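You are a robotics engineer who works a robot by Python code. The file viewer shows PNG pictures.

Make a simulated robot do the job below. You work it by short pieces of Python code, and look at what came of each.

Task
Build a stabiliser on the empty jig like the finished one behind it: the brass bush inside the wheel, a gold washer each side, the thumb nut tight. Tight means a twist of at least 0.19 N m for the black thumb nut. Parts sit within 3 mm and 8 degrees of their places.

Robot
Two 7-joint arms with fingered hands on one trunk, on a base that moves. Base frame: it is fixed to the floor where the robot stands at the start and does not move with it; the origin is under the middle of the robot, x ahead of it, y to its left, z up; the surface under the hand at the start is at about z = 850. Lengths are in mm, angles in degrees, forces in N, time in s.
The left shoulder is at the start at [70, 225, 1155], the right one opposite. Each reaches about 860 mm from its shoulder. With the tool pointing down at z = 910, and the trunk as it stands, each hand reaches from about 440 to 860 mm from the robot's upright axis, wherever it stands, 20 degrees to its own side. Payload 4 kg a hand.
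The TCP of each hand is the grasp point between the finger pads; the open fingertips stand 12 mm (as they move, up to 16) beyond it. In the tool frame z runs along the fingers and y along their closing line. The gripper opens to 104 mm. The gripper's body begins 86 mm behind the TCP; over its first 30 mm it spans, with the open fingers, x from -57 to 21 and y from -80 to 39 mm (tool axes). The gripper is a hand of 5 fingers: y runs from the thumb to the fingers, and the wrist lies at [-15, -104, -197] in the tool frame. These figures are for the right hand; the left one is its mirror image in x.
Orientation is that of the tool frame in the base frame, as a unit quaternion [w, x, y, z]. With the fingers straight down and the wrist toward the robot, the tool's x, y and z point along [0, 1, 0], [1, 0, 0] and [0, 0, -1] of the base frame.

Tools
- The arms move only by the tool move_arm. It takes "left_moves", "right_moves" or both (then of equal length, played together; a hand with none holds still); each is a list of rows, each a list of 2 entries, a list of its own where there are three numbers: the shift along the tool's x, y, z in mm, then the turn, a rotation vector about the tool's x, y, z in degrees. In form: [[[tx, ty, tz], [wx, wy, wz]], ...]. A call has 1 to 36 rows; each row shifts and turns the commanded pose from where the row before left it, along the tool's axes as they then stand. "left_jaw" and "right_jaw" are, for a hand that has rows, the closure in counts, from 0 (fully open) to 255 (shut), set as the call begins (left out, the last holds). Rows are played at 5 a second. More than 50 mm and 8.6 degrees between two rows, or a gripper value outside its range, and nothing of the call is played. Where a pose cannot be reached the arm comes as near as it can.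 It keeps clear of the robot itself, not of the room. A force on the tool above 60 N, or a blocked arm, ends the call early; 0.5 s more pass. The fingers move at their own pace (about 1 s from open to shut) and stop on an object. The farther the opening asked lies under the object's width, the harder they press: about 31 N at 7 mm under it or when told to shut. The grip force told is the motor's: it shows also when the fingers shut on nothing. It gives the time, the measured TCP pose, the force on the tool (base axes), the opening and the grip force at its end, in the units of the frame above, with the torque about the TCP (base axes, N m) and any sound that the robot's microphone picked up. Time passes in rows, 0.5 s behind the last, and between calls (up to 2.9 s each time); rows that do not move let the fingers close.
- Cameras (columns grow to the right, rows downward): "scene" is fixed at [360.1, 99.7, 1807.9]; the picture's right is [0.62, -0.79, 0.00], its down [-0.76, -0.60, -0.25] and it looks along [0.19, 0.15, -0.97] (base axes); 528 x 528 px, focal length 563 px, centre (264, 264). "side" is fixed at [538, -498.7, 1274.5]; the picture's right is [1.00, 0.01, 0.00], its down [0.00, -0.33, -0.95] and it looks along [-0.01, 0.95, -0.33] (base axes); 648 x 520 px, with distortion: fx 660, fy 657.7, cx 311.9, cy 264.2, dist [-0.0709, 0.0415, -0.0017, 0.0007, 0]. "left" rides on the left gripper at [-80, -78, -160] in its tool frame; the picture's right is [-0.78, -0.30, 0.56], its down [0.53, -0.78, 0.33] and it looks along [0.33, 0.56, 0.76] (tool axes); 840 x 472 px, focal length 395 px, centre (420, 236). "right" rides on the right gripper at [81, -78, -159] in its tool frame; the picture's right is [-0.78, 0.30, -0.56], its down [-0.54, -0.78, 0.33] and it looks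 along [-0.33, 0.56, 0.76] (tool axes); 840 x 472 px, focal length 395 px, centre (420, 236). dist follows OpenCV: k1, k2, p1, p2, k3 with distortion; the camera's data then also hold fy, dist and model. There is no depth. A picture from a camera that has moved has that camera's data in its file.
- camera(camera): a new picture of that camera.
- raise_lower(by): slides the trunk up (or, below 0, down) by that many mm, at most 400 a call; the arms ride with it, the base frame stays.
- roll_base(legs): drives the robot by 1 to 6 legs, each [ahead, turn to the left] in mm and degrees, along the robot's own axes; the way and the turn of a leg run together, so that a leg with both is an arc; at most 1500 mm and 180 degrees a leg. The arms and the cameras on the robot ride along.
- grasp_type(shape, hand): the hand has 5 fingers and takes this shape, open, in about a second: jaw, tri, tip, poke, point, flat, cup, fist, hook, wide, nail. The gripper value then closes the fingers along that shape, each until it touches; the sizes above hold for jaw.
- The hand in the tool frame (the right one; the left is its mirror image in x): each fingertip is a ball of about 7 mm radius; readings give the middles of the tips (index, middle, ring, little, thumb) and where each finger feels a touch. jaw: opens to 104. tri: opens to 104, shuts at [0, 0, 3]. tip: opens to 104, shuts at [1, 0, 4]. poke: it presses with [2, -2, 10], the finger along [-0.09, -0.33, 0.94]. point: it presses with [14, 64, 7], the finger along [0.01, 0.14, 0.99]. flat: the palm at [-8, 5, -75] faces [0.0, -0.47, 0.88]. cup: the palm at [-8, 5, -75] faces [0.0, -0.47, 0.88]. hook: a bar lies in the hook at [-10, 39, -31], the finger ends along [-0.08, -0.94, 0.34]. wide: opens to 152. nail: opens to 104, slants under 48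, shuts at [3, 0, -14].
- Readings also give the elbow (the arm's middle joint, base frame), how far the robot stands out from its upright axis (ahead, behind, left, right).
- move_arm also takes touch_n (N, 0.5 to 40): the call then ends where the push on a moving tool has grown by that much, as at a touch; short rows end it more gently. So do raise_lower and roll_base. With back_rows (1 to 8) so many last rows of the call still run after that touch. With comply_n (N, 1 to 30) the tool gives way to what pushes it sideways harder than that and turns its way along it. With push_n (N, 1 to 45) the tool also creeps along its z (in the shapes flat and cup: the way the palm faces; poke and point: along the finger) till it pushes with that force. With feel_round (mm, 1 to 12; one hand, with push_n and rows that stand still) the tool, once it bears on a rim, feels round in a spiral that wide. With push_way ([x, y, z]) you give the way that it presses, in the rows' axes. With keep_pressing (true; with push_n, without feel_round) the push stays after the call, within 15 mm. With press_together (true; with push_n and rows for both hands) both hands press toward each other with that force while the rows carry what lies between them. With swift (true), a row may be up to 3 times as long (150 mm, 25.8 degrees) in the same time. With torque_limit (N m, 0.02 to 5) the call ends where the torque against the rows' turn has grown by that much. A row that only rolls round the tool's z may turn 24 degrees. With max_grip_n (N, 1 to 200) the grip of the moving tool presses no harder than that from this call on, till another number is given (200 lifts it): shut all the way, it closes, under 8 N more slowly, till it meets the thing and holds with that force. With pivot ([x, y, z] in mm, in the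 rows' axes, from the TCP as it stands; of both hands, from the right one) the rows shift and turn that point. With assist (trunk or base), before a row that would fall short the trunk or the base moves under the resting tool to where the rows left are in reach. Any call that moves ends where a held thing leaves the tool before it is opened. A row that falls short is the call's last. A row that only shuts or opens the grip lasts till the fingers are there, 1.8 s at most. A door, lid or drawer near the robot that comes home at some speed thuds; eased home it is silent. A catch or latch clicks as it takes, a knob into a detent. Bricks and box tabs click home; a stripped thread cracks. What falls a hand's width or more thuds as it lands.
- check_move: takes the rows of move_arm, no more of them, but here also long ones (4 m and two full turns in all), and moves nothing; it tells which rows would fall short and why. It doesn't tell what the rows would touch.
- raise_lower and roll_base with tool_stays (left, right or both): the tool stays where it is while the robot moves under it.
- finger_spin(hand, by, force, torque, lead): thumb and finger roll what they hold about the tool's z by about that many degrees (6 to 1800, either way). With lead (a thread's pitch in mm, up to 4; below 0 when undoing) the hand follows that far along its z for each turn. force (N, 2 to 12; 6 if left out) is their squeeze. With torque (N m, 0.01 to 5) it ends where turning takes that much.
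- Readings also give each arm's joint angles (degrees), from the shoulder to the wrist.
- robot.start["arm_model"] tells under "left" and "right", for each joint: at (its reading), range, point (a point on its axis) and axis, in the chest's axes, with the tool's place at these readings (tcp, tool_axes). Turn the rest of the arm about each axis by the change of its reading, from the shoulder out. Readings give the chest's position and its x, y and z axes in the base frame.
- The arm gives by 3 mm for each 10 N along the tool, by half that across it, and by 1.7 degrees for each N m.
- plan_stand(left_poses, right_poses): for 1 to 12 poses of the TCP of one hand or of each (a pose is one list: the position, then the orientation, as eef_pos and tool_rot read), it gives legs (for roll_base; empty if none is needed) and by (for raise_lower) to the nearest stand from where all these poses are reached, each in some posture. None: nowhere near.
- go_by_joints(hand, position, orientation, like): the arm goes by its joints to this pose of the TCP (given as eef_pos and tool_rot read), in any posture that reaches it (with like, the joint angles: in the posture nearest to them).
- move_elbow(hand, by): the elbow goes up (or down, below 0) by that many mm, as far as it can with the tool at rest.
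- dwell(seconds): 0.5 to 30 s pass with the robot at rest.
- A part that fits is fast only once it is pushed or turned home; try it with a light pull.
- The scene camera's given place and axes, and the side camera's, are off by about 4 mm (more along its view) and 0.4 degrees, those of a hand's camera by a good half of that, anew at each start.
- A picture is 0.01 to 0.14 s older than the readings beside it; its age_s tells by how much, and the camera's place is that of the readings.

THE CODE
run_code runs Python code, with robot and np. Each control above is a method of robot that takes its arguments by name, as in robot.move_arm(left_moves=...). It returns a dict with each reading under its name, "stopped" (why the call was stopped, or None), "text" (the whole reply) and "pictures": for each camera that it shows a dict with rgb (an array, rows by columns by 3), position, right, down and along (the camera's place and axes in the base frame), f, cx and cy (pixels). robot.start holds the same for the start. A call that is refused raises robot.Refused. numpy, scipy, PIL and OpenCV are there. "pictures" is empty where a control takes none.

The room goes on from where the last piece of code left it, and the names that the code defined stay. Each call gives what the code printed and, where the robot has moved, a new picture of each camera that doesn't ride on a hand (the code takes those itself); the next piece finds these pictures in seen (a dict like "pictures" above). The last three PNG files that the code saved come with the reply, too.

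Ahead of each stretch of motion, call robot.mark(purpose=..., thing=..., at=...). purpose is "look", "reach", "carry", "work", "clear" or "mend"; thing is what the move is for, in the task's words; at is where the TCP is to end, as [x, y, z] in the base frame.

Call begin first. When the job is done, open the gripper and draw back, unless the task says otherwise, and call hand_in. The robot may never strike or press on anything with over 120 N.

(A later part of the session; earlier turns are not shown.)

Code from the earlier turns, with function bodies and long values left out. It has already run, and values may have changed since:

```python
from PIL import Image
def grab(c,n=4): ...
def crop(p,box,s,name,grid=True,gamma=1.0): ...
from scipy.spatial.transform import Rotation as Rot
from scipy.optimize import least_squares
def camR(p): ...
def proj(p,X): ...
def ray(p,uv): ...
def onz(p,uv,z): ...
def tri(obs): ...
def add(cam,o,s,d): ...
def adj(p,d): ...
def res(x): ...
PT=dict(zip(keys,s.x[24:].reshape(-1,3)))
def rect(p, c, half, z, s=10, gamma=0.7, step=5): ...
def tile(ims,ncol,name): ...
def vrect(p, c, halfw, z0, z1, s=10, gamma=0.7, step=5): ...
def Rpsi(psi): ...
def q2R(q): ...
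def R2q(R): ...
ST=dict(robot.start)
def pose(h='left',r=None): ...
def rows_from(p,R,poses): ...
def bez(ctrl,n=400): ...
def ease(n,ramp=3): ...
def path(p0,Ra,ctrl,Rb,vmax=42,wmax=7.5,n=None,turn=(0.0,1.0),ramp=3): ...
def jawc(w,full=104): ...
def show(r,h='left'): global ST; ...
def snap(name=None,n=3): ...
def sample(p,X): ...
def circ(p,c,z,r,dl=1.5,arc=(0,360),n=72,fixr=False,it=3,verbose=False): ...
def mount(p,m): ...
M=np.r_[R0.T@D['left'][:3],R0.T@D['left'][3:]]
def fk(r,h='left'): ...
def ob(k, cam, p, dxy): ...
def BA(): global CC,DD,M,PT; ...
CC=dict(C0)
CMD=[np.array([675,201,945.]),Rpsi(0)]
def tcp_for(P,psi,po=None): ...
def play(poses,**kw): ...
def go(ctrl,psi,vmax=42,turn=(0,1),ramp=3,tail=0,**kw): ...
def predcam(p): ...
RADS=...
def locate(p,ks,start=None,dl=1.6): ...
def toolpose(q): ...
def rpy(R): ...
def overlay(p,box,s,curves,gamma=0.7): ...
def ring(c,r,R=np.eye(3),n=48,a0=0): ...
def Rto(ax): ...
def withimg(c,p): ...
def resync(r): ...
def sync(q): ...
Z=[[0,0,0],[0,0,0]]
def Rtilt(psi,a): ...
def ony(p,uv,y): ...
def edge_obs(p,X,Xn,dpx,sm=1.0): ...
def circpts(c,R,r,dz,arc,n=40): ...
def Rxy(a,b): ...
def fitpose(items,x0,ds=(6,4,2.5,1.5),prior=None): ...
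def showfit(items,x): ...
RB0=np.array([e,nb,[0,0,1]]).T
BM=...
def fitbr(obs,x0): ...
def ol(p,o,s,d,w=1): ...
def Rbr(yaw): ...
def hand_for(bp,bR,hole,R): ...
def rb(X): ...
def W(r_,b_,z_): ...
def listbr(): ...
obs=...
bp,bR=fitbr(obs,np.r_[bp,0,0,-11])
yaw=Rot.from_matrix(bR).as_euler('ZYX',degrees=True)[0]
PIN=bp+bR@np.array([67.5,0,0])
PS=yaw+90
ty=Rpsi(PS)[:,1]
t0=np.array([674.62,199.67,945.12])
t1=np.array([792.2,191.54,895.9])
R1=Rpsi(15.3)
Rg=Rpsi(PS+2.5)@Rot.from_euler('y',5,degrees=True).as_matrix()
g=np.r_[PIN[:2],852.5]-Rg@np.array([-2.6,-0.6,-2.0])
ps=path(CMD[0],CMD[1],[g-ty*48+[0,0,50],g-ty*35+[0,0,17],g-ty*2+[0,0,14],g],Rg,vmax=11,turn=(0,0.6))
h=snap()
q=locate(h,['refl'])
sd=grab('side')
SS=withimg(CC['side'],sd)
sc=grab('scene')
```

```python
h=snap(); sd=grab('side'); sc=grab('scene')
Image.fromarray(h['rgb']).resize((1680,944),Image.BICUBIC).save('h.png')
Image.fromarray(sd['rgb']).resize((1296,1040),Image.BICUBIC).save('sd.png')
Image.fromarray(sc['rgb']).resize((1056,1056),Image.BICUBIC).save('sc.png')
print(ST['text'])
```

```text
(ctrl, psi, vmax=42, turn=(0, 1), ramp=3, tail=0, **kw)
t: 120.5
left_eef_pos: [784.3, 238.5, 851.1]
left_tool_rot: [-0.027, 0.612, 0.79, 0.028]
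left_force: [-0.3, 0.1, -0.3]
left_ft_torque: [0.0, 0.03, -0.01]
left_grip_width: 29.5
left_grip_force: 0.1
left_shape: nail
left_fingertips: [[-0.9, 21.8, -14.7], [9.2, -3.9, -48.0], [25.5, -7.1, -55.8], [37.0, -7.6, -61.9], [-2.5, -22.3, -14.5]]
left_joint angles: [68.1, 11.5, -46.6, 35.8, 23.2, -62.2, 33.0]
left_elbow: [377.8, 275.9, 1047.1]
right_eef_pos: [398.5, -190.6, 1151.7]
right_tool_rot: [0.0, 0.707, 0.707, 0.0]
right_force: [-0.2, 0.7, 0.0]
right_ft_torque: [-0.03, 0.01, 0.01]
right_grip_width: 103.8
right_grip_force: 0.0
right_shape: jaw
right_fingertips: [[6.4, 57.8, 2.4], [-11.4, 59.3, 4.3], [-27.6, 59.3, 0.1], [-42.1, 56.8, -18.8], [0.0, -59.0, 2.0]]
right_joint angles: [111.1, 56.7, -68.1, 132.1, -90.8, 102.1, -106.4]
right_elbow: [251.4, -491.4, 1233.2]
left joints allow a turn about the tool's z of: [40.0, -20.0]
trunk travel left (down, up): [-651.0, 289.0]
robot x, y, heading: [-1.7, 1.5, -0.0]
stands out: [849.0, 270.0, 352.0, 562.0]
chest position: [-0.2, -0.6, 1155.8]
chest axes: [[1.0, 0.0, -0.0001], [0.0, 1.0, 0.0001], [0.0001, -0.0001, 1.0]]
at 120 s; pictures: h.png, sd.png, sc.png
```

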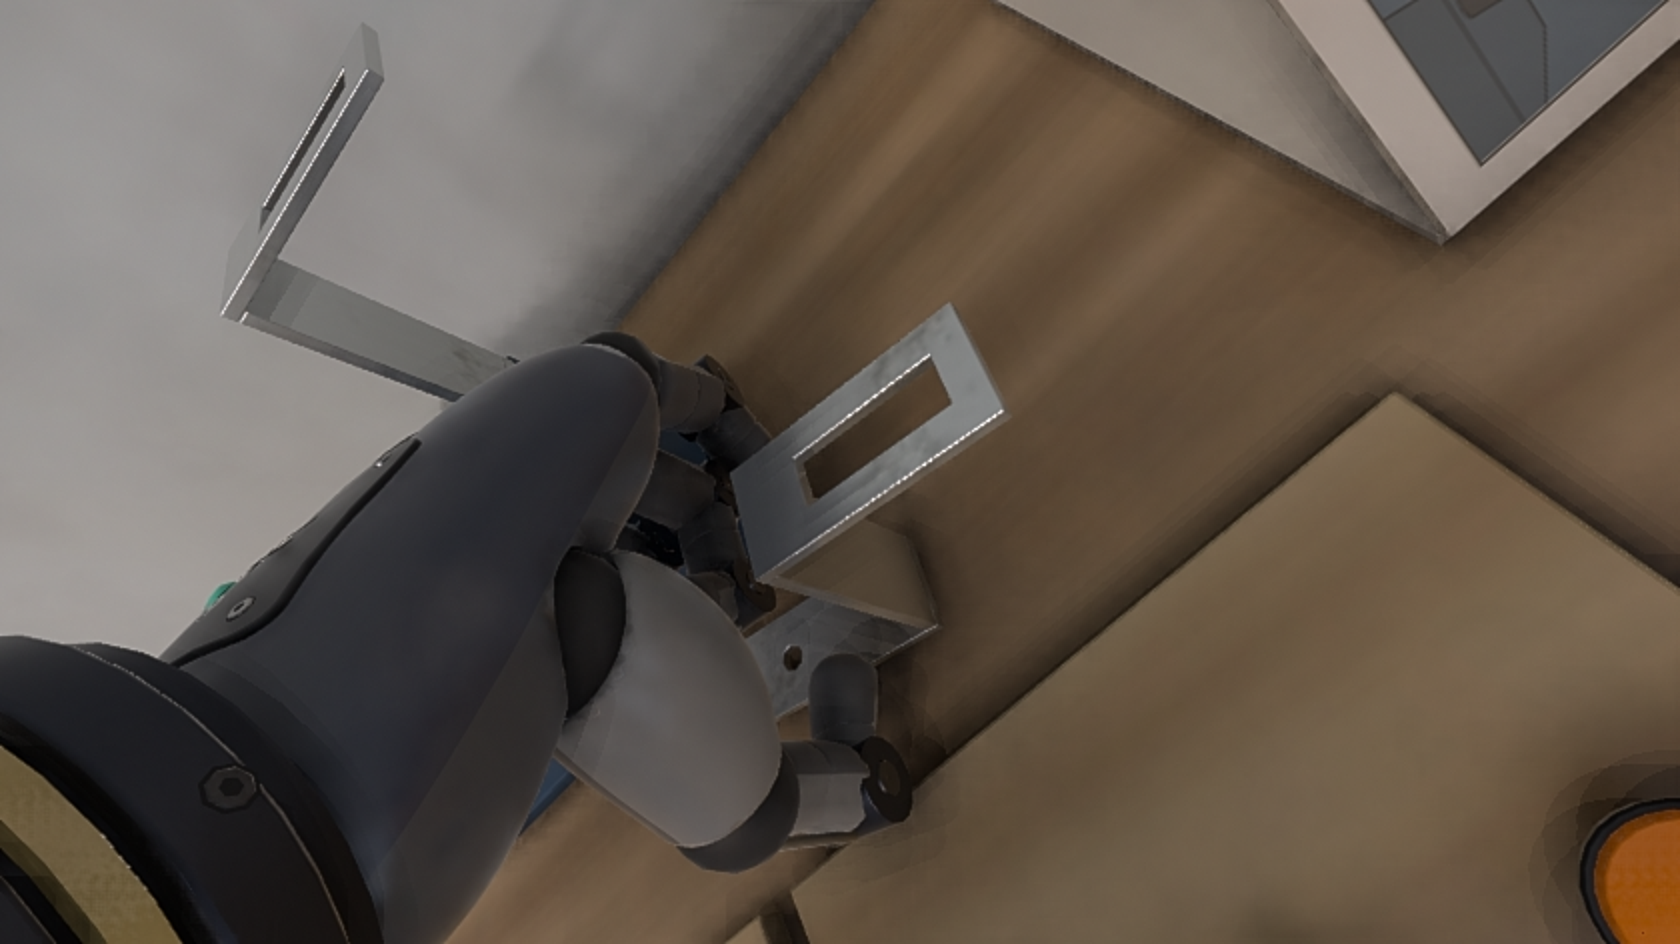

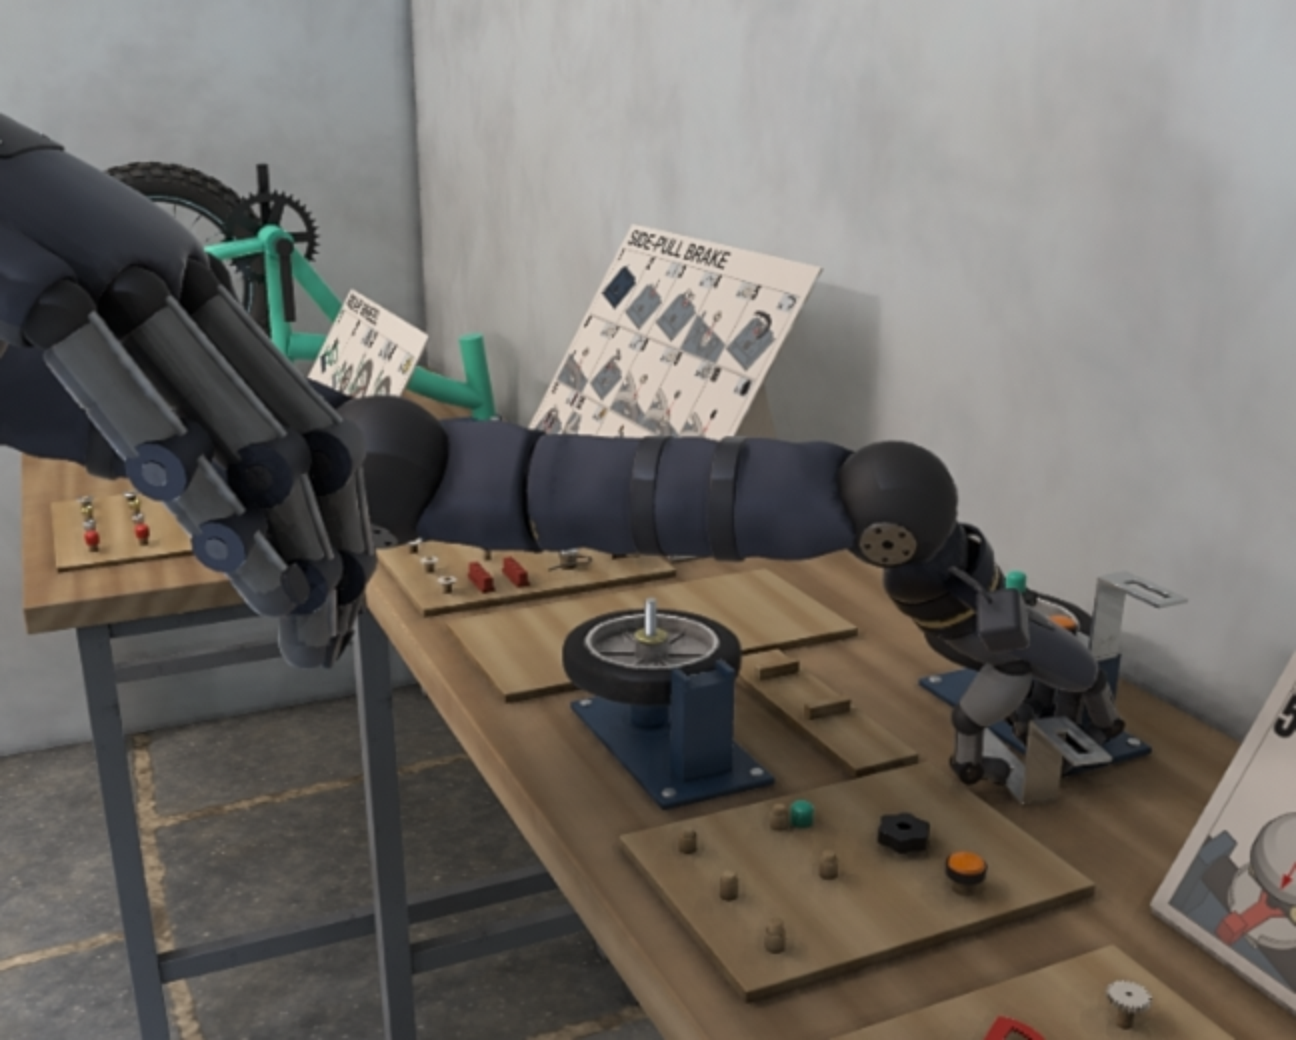

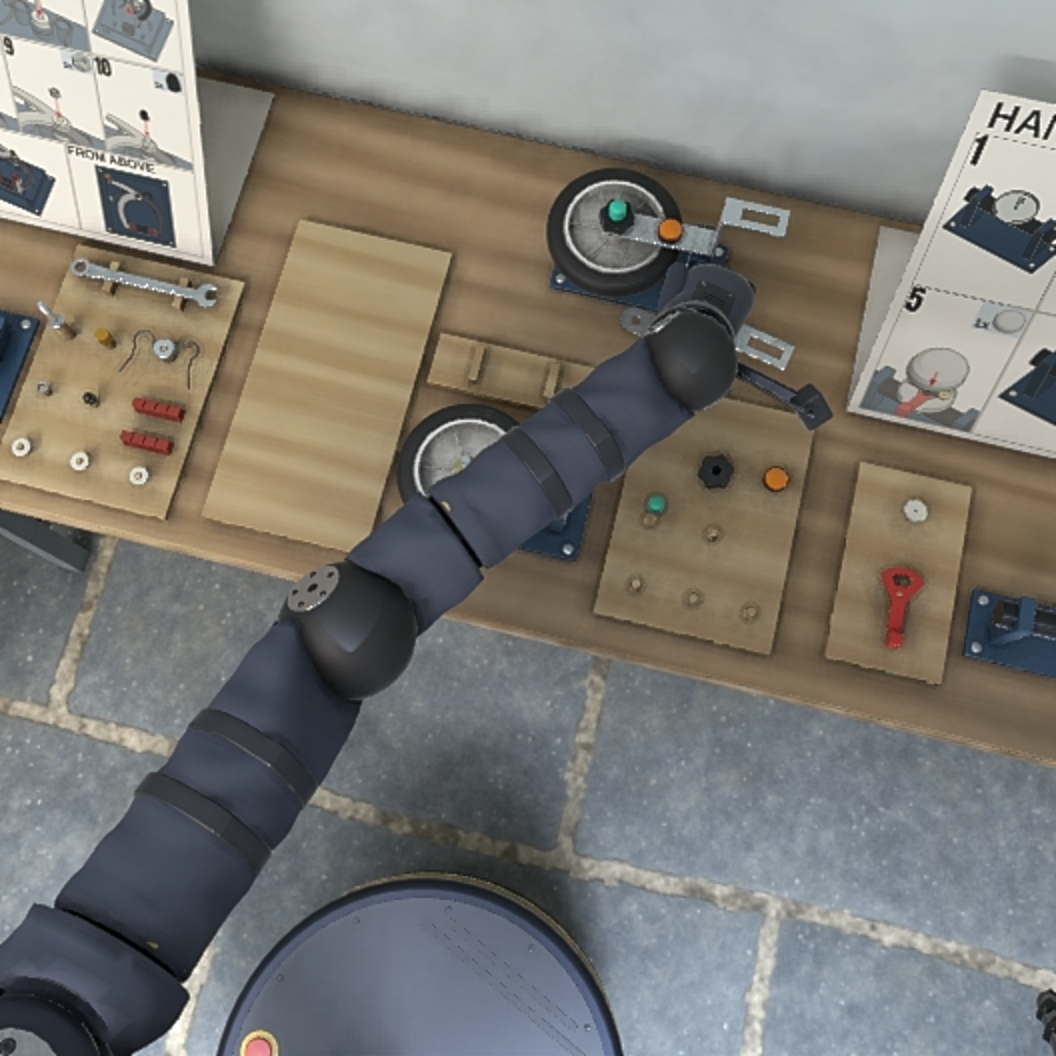

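```python
robot.mark(purpose='mend',thing='bracket',at=[783,238,847])
dn=[float(v) for v in CMD[1].T@np.array([0,0,-1.])]
p_before=pose('left')[0].copy()
r=show(robot.move_arm(left_moves=[Z]*5,push_n=3,push_way=dn))
print(r['text'])
p_after=pose('left')[0].copy(); print(p_after-p_before)
h=snap(); crop(h,(320,160,520,360),5,'h.png',gamma=0.7)
sd=grab('side'); crop(sd,(450,330,590,430),8,'sd.png',gamma=0.7)
```

```text
t 121.7 stop None | pos [784.4 238.7 848.1] rpy [ 4.43 -0.48 14.45] F [0.2, -0.3, 1.9] T [-0.02, 0.15, -0.02] w 29.4 gf 0.0
    left_mean force: [0.04, -0.09, 0.67]
    left_fingertips: [[-0.9, 21.8, -14.7], [9.2, -3.9, -48.0], [25.5, -7.1, -55.8], [37.0, -7.6, -61.9], [-2.5, -22.3, -14.5]]
    left_touch: [[2.7, 25.3, -8.7], -, -, -, [-0.7, -45.2, -12.3]]
    left joints allow a turn about the tool's z of: [40.0, -20.0]
t: 121.7
left_eef_pos: [784.4, 238.7, 848.1]
left_tool_rot: [-0.028, 0.612, 0.79, 0.027]
left_force: [0.2, -0.3, 1.9]
left_mean force: [0.04, -0.09, 0.67]
left_ft_torque: [-0.02, 0.15, -0.02]
left_grip_width: 29.4
left_grip_force: 0.0
left_shape: nail
left_fingertips: [[-0.9, 21.8, -14.7], [9.2, -3.9, -48.0], [25.5, -7.1, -55.8], [37.0, -7.6, -61.9], [-2.5, -22.3, -14.5]]
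left_touch: [[2.7, 25.3, -8.7], -, -, -, [-0.7, -45.2, -12.3]]
left_joint angles: [68.0, 11.2, -46.6, 35.1, 23.1, -61.6, 33.1]
left_elbow: [376.9, 275.0, 1047.3]
right_eef_pos: [398.1, -190.8, 1151.9]
right_tool_rot: [0.0, 0.707, 0.707, 0.0]
right_force: [0.4, 0.1, -0.8]
right_mean force: [0.13, 0.05, -0.26]
right_ft_torque: [0.0, 0.02, 0.0]
right_grip_width: 103.8
right_grip_force: 0.0
right_shape: jaw
right_fingertips: [[6.4, 57.8, 2.4], [-11.4, 59.3, 4.3], [-27.6, 59.3, 0.1], [-42.1, 56.8, -18.8], [0.0, -59.0, 2.0]]
right_joint angles: [111.1, 56.7, -68.1, 132.1, -90.8, 102.1, -106.4]
right_elbow: [251.4, -491.4, 1233.2]
left joints allow a turn about the tool's z of: [40.0, -20.0]
trunk travel left (down, up): [-651.0, 289.0]
robot x, y, heading: [-1.7, 1.5, -0.0]
stands out: [849.0, 270.0, 350.0, 562.0]
chest position: [-0.8, -1.5, 1156.2]
chest axes: [[1.0, -0.0001, 0.0003], [0.0001, 1.0, 0.0002], [-0.0003, -0.0002, 1.0]]
[ 0.1  0.2 -3. ]
at 122 s; pictures: scene, side, h.png, sd.png
```

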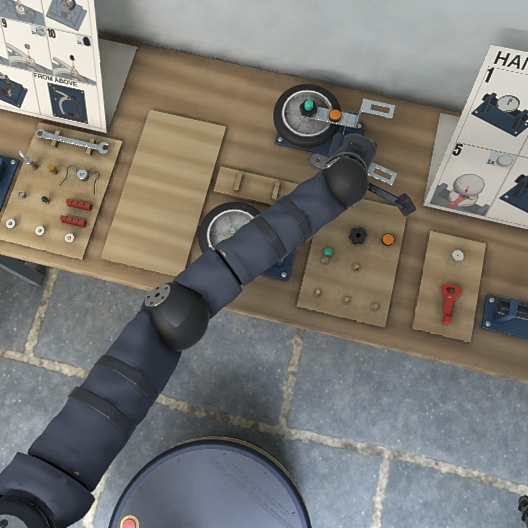

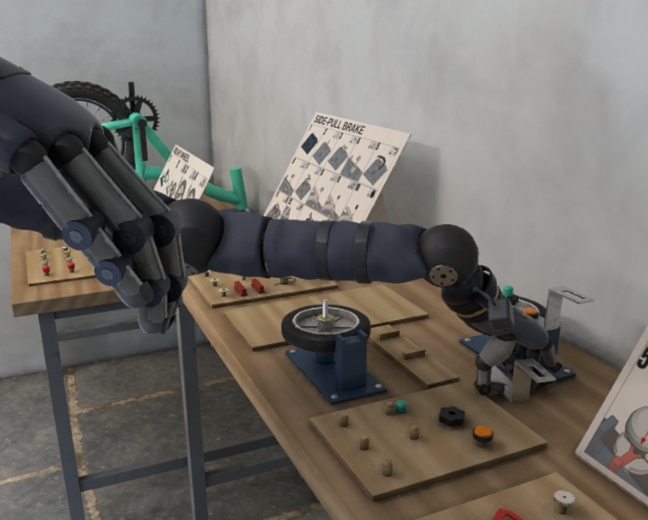

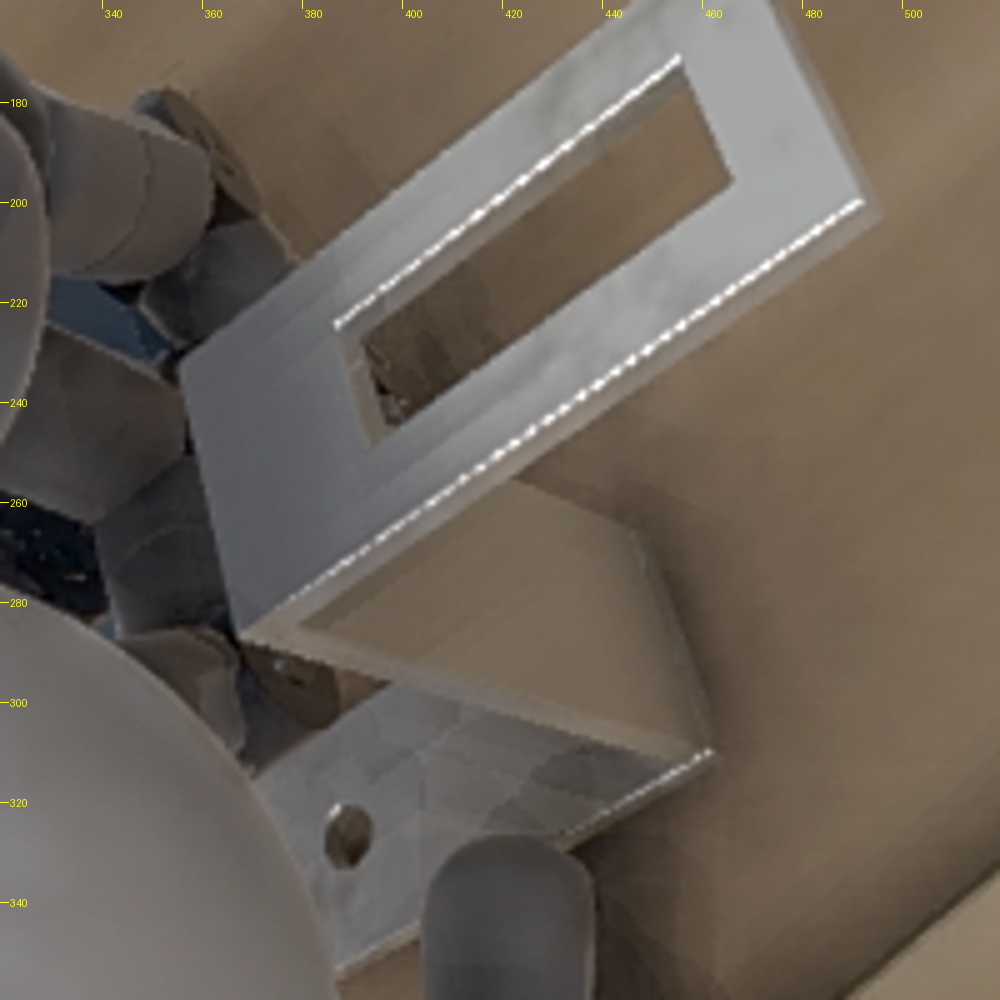

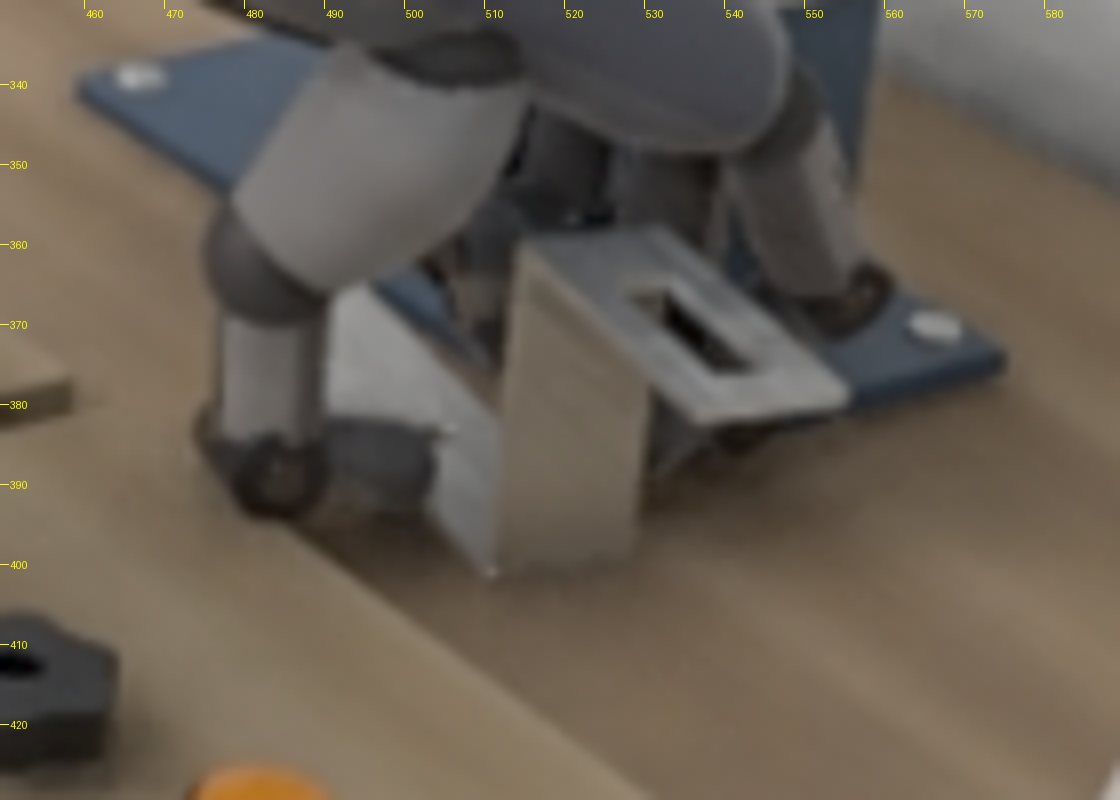

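```python
CMD[0]=CMD[0]+(p_after-p_before)
p_before=p_after
r=show(robot.move_arm(left_moves=[Z]*8,left_jaw=jawc(21),push_n=3,push_way=dn))
p_after=pose('left')[0].copy(); print(p_after-p_before)
h=snap(); crop(h,(320,160,520,400),4,'h.png',gamma=0.7)
sd=grab('side'); crop(sd,(450,330,590,430),8,'sd.png',gamma=0.7)
```

```text
t 124.1 stop None | pos [785.  237.7 845.3] rpy [ 4.39 -0.79 14.19] F [1.5, 0.0, 3.7] T [-0.02, 0.08, -0.04] w 22.1 gf 0.0
    left_mean force: [1.26, -0.58, 3.4]
    left_fingertips: [[-2.5, 17.6, -13.3], [8.8, -3.2, -47.4], [25.5, -7.1, -55.8], [36.4, -8.2, -61.5], [-2.0, -18.2, -15.5]]
    left_touch: [[1.9, 24.9, -10.2], -, -, -, [-1.3, -46.3, -13.2]]
    left joints allow a turn about the tool's z of: [40.0, -20.0]
[ 0.6 -1.  -2.8]
at 124 s; pictures: scene, side, h.png, sd.png
```

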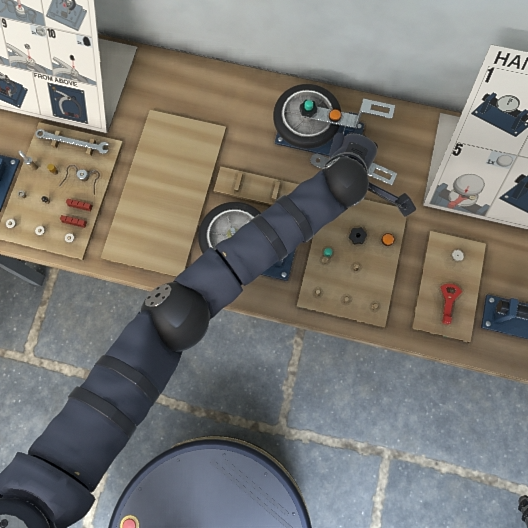

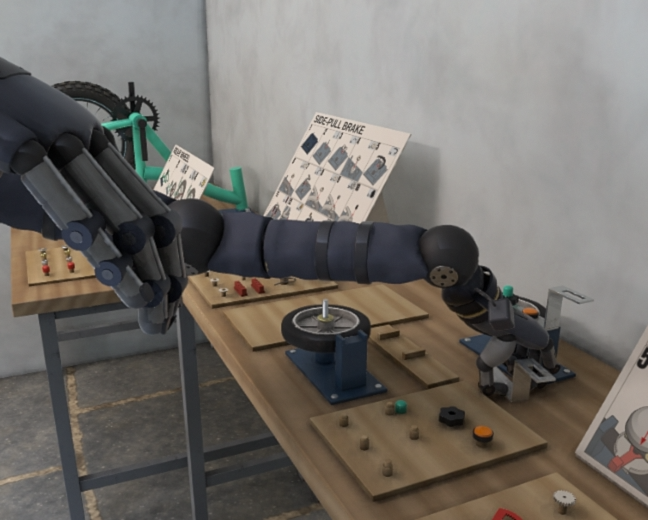

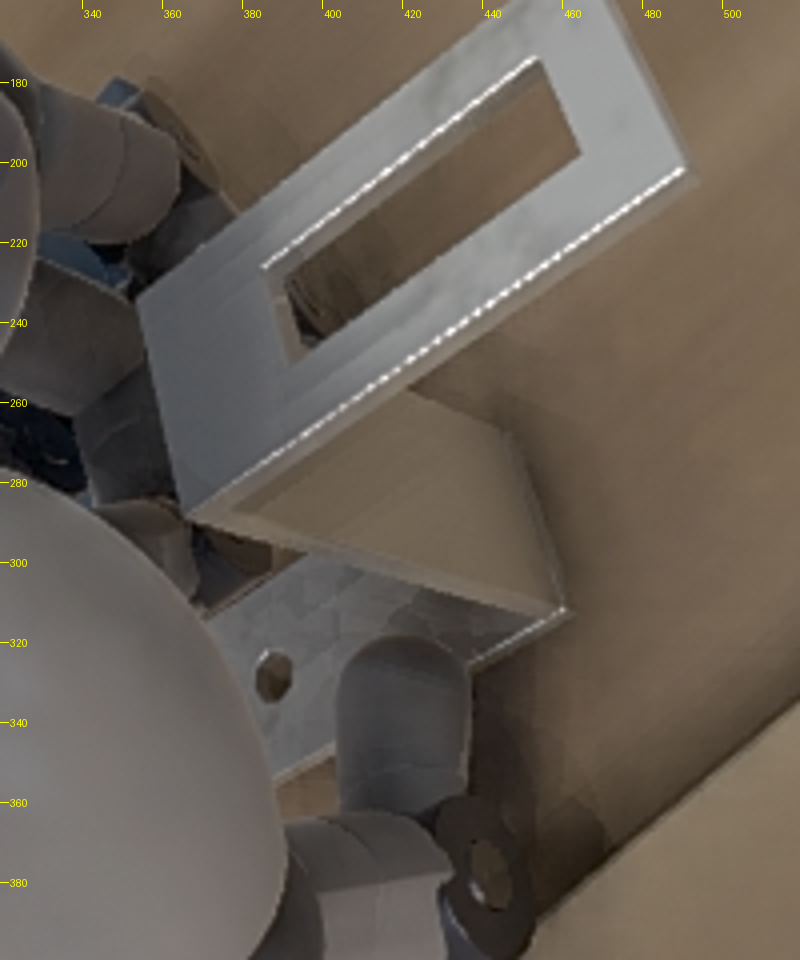

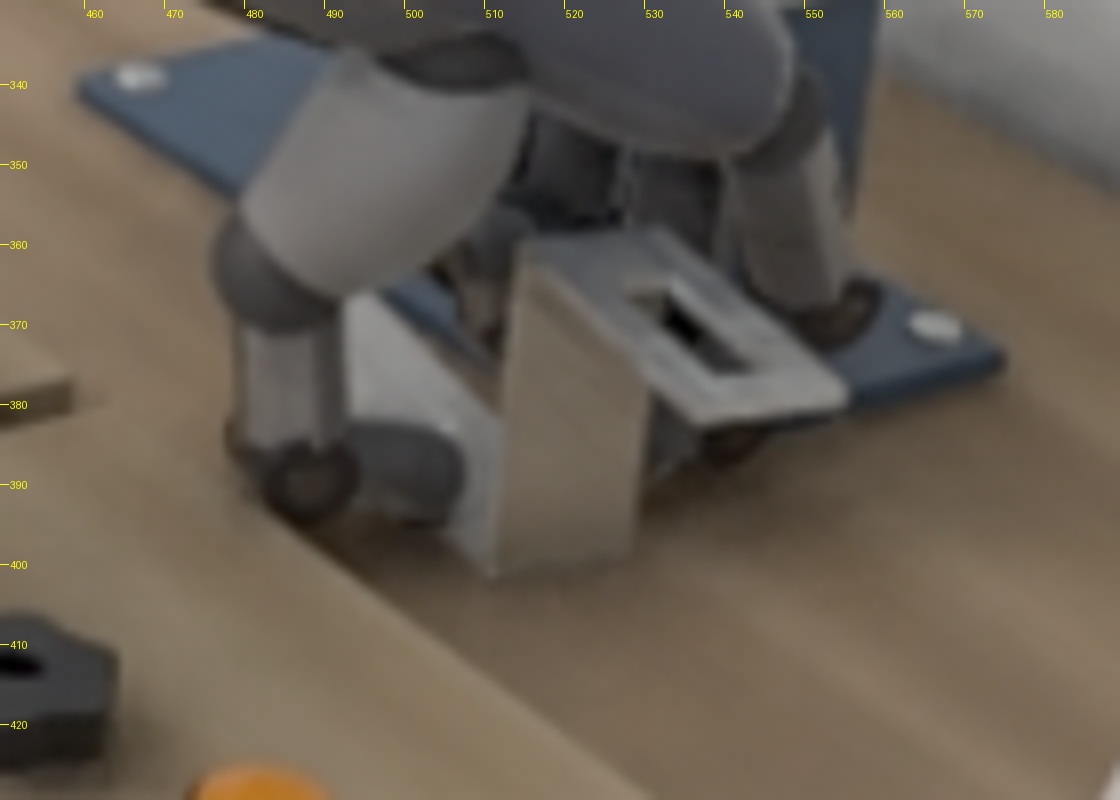

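```python
CMD[0]=CMD[0]+(p_after-p_before)
q=mount(h,M)
o=np.array([320,160])-0.5
d={'tFR':(688,170),'tFL':(186,515),'tBL':(138,298),'sBL':(262,266),'sBR':(537,57),'sFR':(581,152),'sFL':(292,366),'S':(273,677),'lF':(572,617)}
q0=mount(h,M)
c,rr,e=circ(q0,PT['refl'],PT['refl'][2],RADS['refl'],1.6,fixr=True); uvr=proj(q0,c); print(c-PT['refl'],e)
f=lambda x: np.r_[x[:3]/1.5,x[3:]/0.1,np.concatenate([(proj(adj(q0,x),bp+bR@np.array(BM[k]))-(o+np.array(v)/4))/0.6 for k,v in d.items()])]
s=least_squares(f,np.zeros(6),loss='soft_l1'); q=adj(q0,s.x); print(s.x,np.round(s.fun[6:]*.6,1))
tp,tR=toolpose(q); print(tp,CMD[0],rpy(tR))
for nm,v in zip(['idx','thumb'],[ST['left_fingertips'][0],ST['left_fingertips'][4]]):
    P,R_=pose('left'); X=P+R_@np.array(v); print(nm,'reported world',X,'proj hand',(proj(h,X)-o)*4)
print('reported cam',h['position'],'mine',q['position'])
```

```text
[1.04 1.06 0.  ] 0.014269364444525177
[-0.94 -0.3  -0.63 -0.02 -0.04 -0.02] [-0.3 -2.2 -0.2 -0.5 -0.3  0.3  0.   1.9  0.8 -0.1  0.5  2.3 -0.5  1.1 -0.3 -0.8  1.7 -2.4]
[784.18 236.94 846.73] [783.   238.94 844.93] [ 4.25 -0.66 14.22]
idx reported world [802.75 238.57 858.61] proj hand [347.64 449.51]
thumb reported world [767.93 230.1  860.35] proj hand [424.64 721.65]
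reported cam [731.2 128.3 999.2] mine [727.53 124.71 997.63]
at 124 s; pictures: none, as the robot has not moved
```

```python
S_=withimg(CC['side'],sd) if 'withimg' in globals() else None
sd=grab('side',8); crop(sd,(470,365,540,410),16,'sd.png',gamma=0.6)
h=snap(n=6); crop(h,(380,290,480,400),10,'h.png',gamma=0.6)
for k in ['lF','lB','tFL','tFR','tBR','tBL']:
    print(k,(proj(CC['side'],bp+bR@np.array(BM[k]))-np.array([470,365])+0.5)*16)
for s_ in (60,67,75):
    print(s_,[(proj(CC['side'],bp+bR@np.array([s_,-11.6,z]))-np.array([470,365])+0.5)*16 for z in (0,-3)])
```

```text
lF [669.58 626.95]
lB [940.91 590.52]
tFL [728.04 -67.03]
tFR [1084.47  265.81]
tBR [1375.98  228.41]
tBL [1004.88  -99.93]
60 [array([494.03, 403.05]), array([490.54, 435.78])]
67 [array([534.87, 446.38]), array([531.3 , 479.29])]
75 [array([582.29, 496.7 ]), array([578.62, 529.83])]
at 124 s; pictures: sd.png, h.png
```

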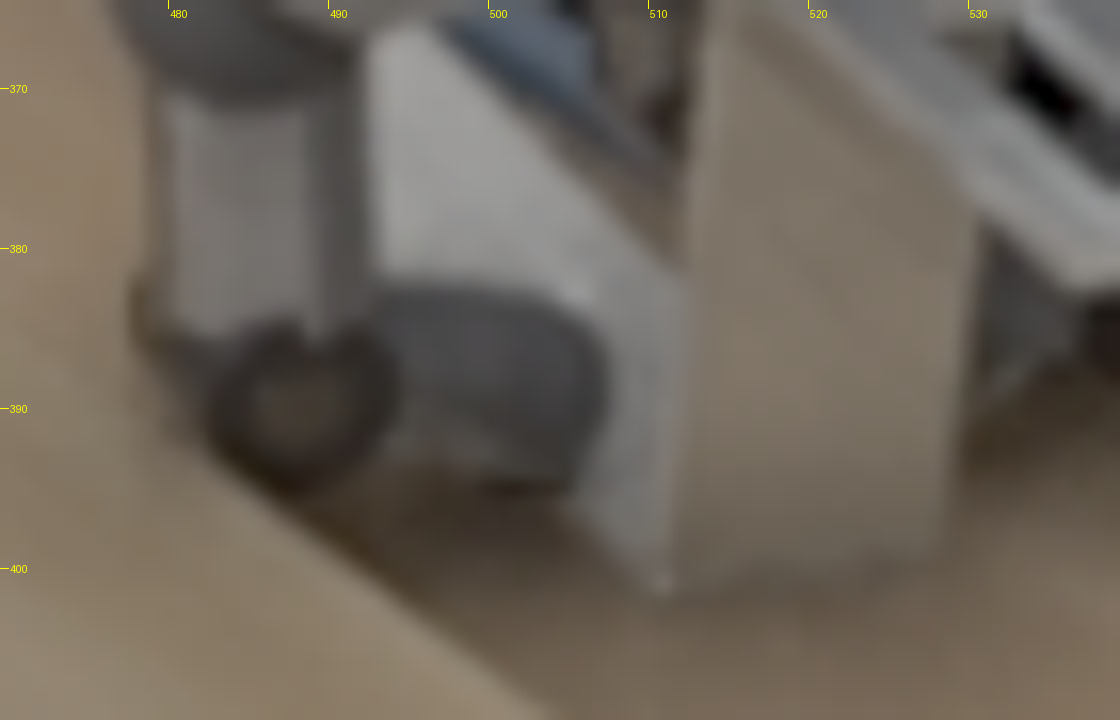

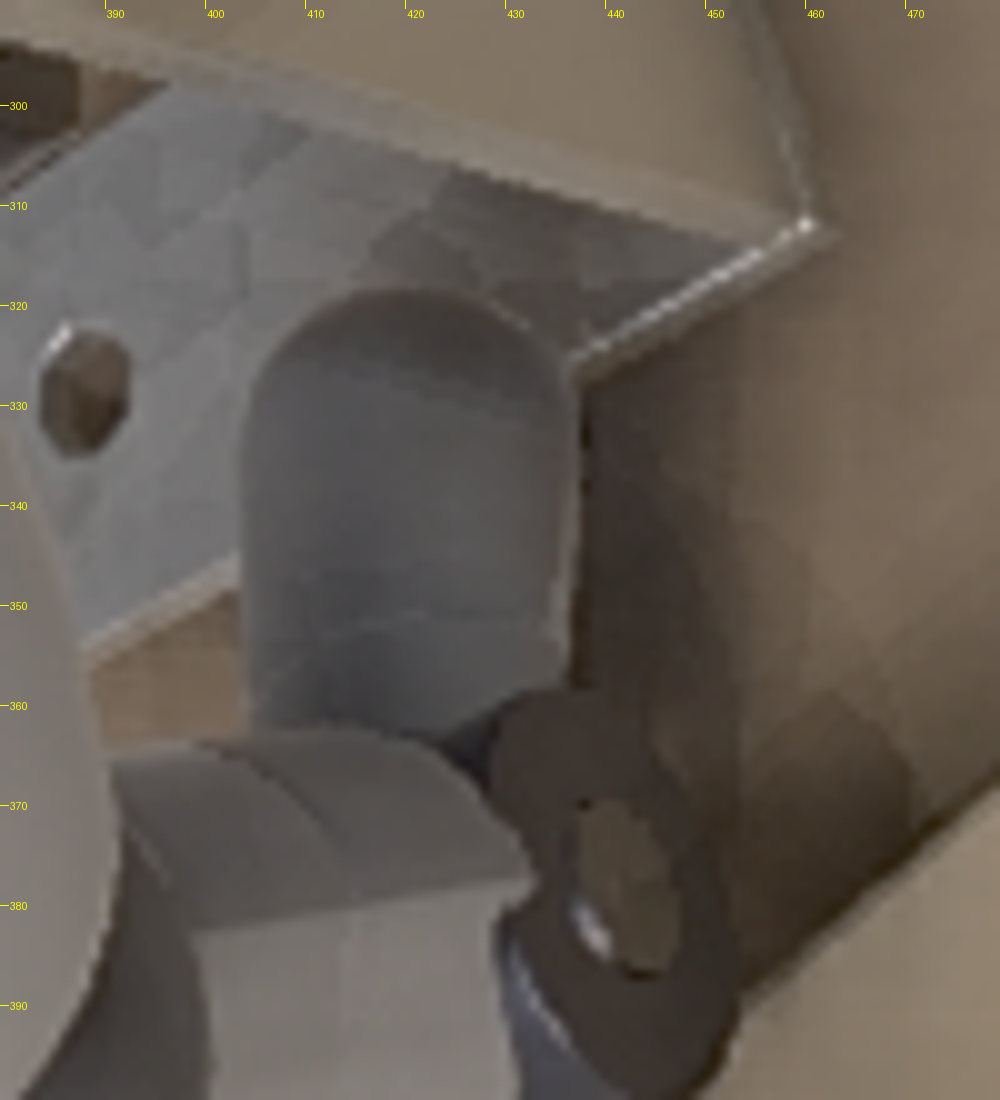

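```python
X=tri([(q,np.array([420.7,335.0])),(CC['side'],np.array([501.7-0.4,389.0]))])
print(X,'in bracket frame',bR.T@(X-bp),proj(q,X),proj(CC['side'],X))
print('tool',tR.T@(X-tp))
lFw=tri([(q,np.array([463.0,313.5])),(CC['side'],np.array([470+662/16-0.5-0.4,365+600/16-0.5]))]); print('lF',lFw,bp+bR@np.array(BM['lF']))
```

```text
[767.49 230.13 857.18] in bracket frame [ 70.87 -16.     7.62] [420.61 336.23] [501.74 389.05]
tool [ -1.7  -17.72 -10.81]
lF [774.34 211.51 849.48] [776.02 212.45 846.56]
at 124 s; pictures: none, as the robot has not moved
```

```python
p_before=pose('left')[0].copy()
r=show(robot.move_arm(left_moves=[Z]*8,left_jaw=255,max_grip_n=7,push_n=3,push_way=dn))
p_after=pose('left')[0].copy(); print(p_after-p_before)
h=snap(n=5); crop(h,(320,160,520,400),4,'h.png',gamma=0.7)
sd=grab('side',6); crop(sd,(450,330,590,430),8,'sd.png',gamma=0.7)
```

```text
t 126.6 stop None | pos [785.1 238.4 844.1] rpy [ 4.32 -0.71 14.44] F [1.2, 0.6, 3.6] T [-0.04, 0.01, 0.05] w 0.9 gf 5.3
    left_mean force: [1.37, 0.21, 2.8]
    left_fingertips: [[-4.0, 5.2, -15.2], [9.3, -2.5, -55.0], [25.1, -5.5, -61.2], [36.2, -6.9, -67.1], [-2.1, -8.3, -15.4]]
    left_touch: [[-6.9, -1.5, -10.5], -, -, -, -]
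    left joints allow a turn about the tool's z of: [40.0, -20.0]
[ 0.1  0.7 -1.2]
at 127 s; pictures: scene, side, h.png, sd.png
```

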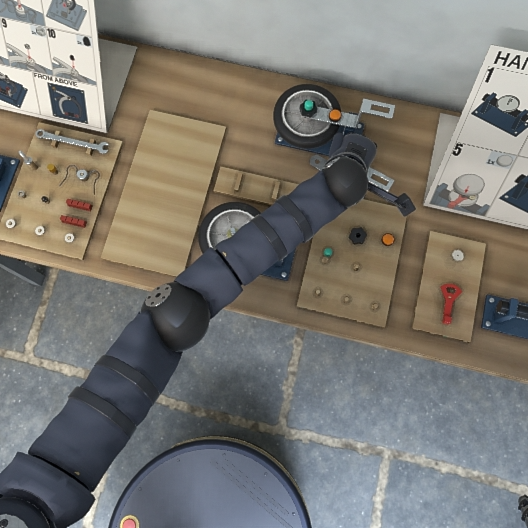

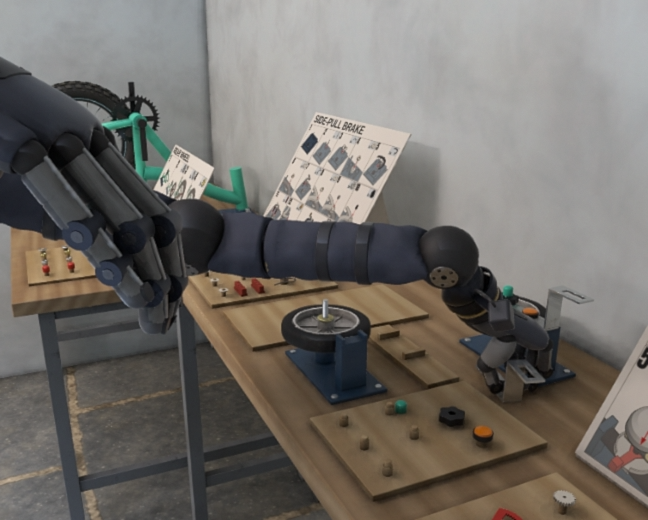

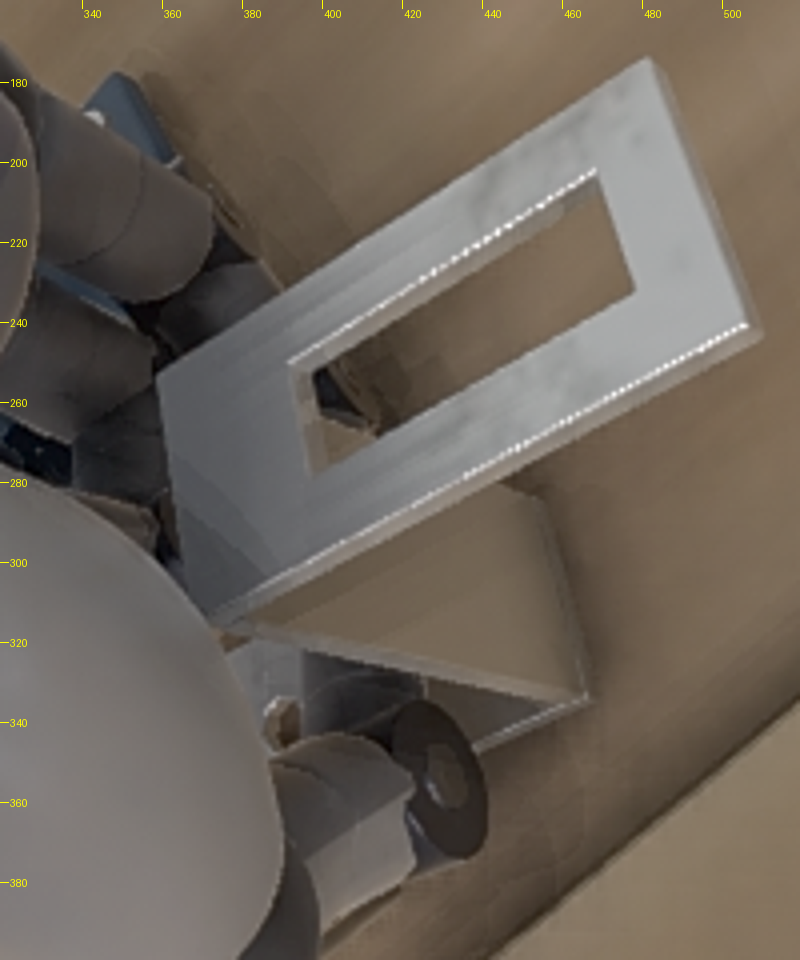

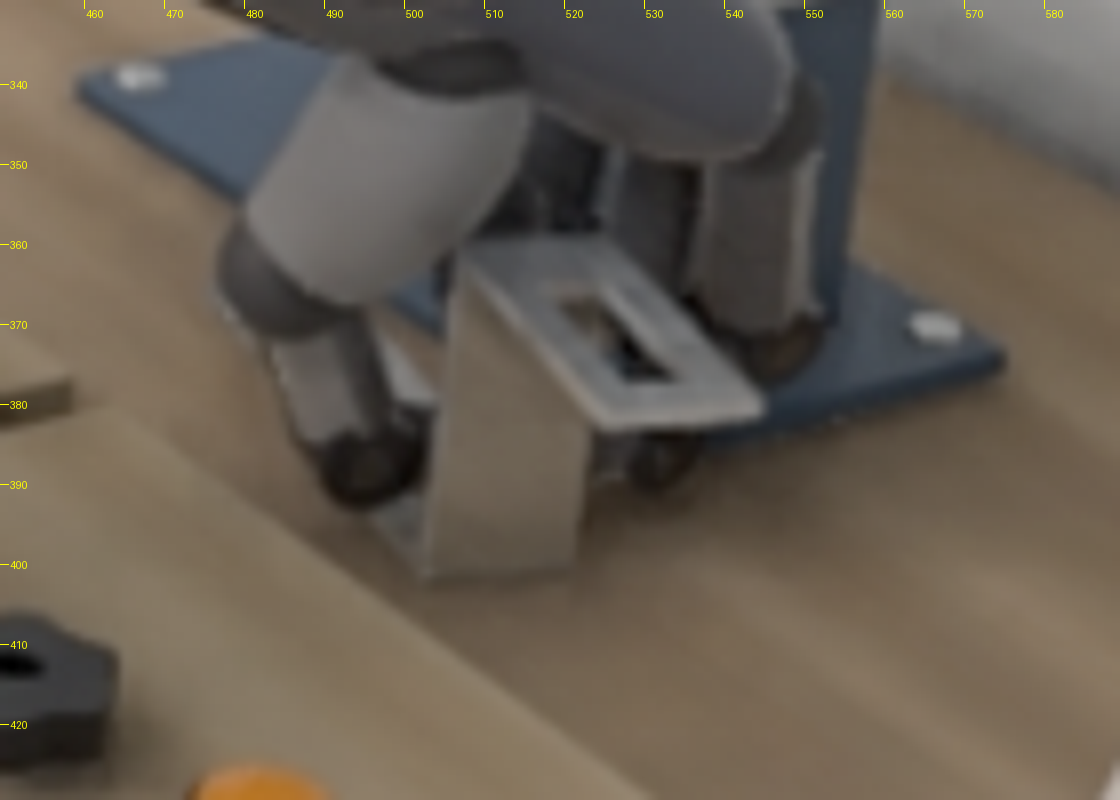

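```python
CMD[0]=CMD[0]+(p_after-p_before)
q=locate(h,['refl'])
o=np.array([320,160])
d={'tFR':(748,325),'tFL':(207,620),'tBL':(157,378),'tBR':(648,59),'sBL':(288,362),'sBR':(597,171),'sFR':(635,290),'sFL':(313,480),'lF':(593,700)}
sc=grab('scene',6); crop(sc,(300,140,410,210),10,'sc.png',gamma=0.8)
obs=ol(q,o-0.5,4,d)+ol(CC['side'],np.array([450-0.9,330-0.5]),8,{'tFL':(462,243),'tBL':(602,235),'tFR':(598,415),'tBR':(765,403),'lF':(425,582)},1.5)
print(RB0)
bp,bR=fitbr(obs,np.r_[bp,0,0,-15])
tp,tR=toolpose(q); listbr()
```

```text
refl [0.79 0.02] 0.01;
  d [-0.77 -0.01  0.07 -0.    0.01 -0.  ] res 0.009152868461683283 tcp [781.27 240.36 846.05] cmd [783.1  239.64 843.73]
[[ 0.4   0.92  0.  ]
 [-0.92  0.4   0.  ]
 [ 0.    0.    1.  ]]
hole [763.82 303.04 851.28] yaw,pitch,roll [-81.63   0.69  -0.25] res [ 0.3 -2.  -4.1 -0.1 -0.5 -0.3  0.2 -0.2 -0.3  2.   0.2  0.9  0.4  2.2 -0.8  0.3  0.8  0.2  0.7  0.2  1.4 -0.1  3.2  0.3  0.4  0.4  1.1  1.5]
B r,b,z [ 42.33 820.65 851.28] tool [68.08 -3.9  -0.57]
S r,b,z [ 88.41 807.24 850.7 ] tool [20.44 -8.94 -3.6 ]
tBL r,b,z [129.91 807.5  906.17] tool [-16.1   -0.77 -61.89]
tFL r,b,z [123.43 785.22 906.27] tool [-13.65 -23.84 -62.04]
tBR r,b,z [180.41 792.81 905.53] tool [-68.3   -6.29 -65.22]
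tFR r,b,z [173.93 770.53 905.63] tool [-65.86 -29.36 -65.37]
lF r,b,z [125.46 784.37 847.24] tool [-20.2  -24.92  -3.34]
lB r,b,z [131.94 806.65 847.14] tool [-22.65  -1.85  -3.19]
nose r,b,z [ 30.77 824.   848.43] tool [79.81 -2.68  3.19]
noseF r,b,z [ 34.25 810.91 848.39] tool [ 74.08 -14.95   2.67]
com r,b,z [108.82 801.39 869.44] tool [  0.78 -10.89 -23.89]
tab r,b,z [153.43 788.57 903.88] tool [-42.69 -15.26 -61.74]
at 127 s; pictures: sc.png
```

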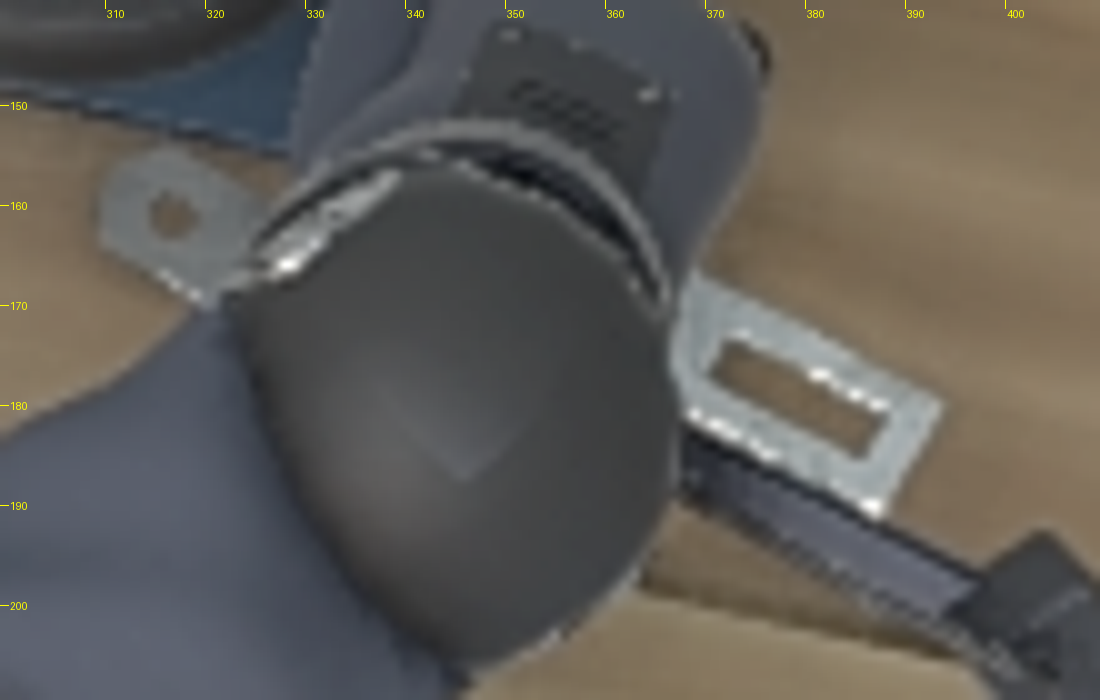

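```python
sd=grab('side',4)
Pb=tri([(CC['scene'],np.array([424.5,205.5])),(CC['side'],np.array([576,455]))]); print('poster foot',Pb,rb(Pb))
# top-left corner of poster in scene at (491,45); side edge passes (647,330)
d1=ray(CC['scene'],np.array([491,45.])); n=np.cross(ray(CC['side'],np.array([576,455.])),ray(CC['side'],np.array([647,331.])))
t=(CC['side']['position']-CC['scene']['position'])@n/(d1@n); Pt=CC['scene']['position']+t*d1; print('poster top',Pt,rb(Pt))
bR=Rbr(-81.6); bp=np.array([763.8,303.0,850.3])
def Rj(yaw,lean,tilt=5):
    # tool y along the bracket (index up by tilt), leaned about it toward the robot
    return Rpsi(yaw)@Rot.from_euler('x',-tilt,degrees=True).as_matrix()@Rot.from_euler('y',lean,degrees=True).as_matrix()
R_=Rj(-81.6,30); print(R_)
PJ=np.array([-3,-0.5,-9.])
for lean in (20,28,35):
    R1=Rj(-81.6,lean); P1=bp+bR@np.array([113.4,0,53.5])-R1@PJ
    R2=Rj(-65.4,lean); P2=np.array([545,317.7,920.5])+Rbr(-65.4)@np.array([113.4,0,53.5])-R2@PJ
    ps=path(CMD[0],CMD[1],[CMD[0]+[-30,0,110]],CMD[1],n=1)+path(CMD[0]+[-30,0,110],CMD[1],[P1+[0,0,30]],R1,n=4)+[(P1,R1),(P1+[-10,-10,40],R1),(P2+[0,0,40],R2),(P2,R2)]
    c=robot.check_move(left_moves=rows_from(CMD[0],CMD[1],ps)); print(lean,P1,P2,c['text'])
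```

```text
poster foot [815.35  98.29 851.26] [249.95 782.29 851.26]
poster top [ 951.32  162.29 1110.63] [ 248.34  932.56 1110.63]
[[ 0.85  0.15  0.51]
 [ 0.17 -0.99 -0.  ]
 [ 0.5   0.09 -0.86]]
20 [786.37 190.54 896.44] [598.05 216.01 966.64] left hand would fall short: row 5, 6 (row 5: the arm is stretched; short by 3.0 mm and 5.0 degrees; another posture of the arm reaches the last pose; with assist the robot looks for a place from which the rows are in reach)
left fingertips at the last pose, as now bent (base frame): [[591.0, 211.0, 977.0], [584.0, 221.0, 1018.0], [594.0, 230.0, 1030.0], [601.0, 235.0, 1038.0], [587.0, 223.0, 977.0]]
28 [787.32 190.76 897.33] [598.9  216.48 967.53] every row is in reach
left fingertips at the last pose, as now bent (base frame): [[590.0, 210.0, 976.0], [578.0, 218.0, 1017.0], [586.0, 227.0, 1030.0], [592.0, 231.0, 1039.0], [586.0, 223.0, 977.0]]
35 [788.05 190.95 898.21] [599.55 216.86 968.41] every row is in reach
left fingertips at the last pose, as now bent (base frame): [[590.0, 210.0, 976.0], [573.0, 216.0, 1015.0], [579.0, 224.0, 1029.0], [584.0, 228.0, 1040.0], [585.0, 223.0, 976.0]]
at 127 s; pictures: scene, side
```

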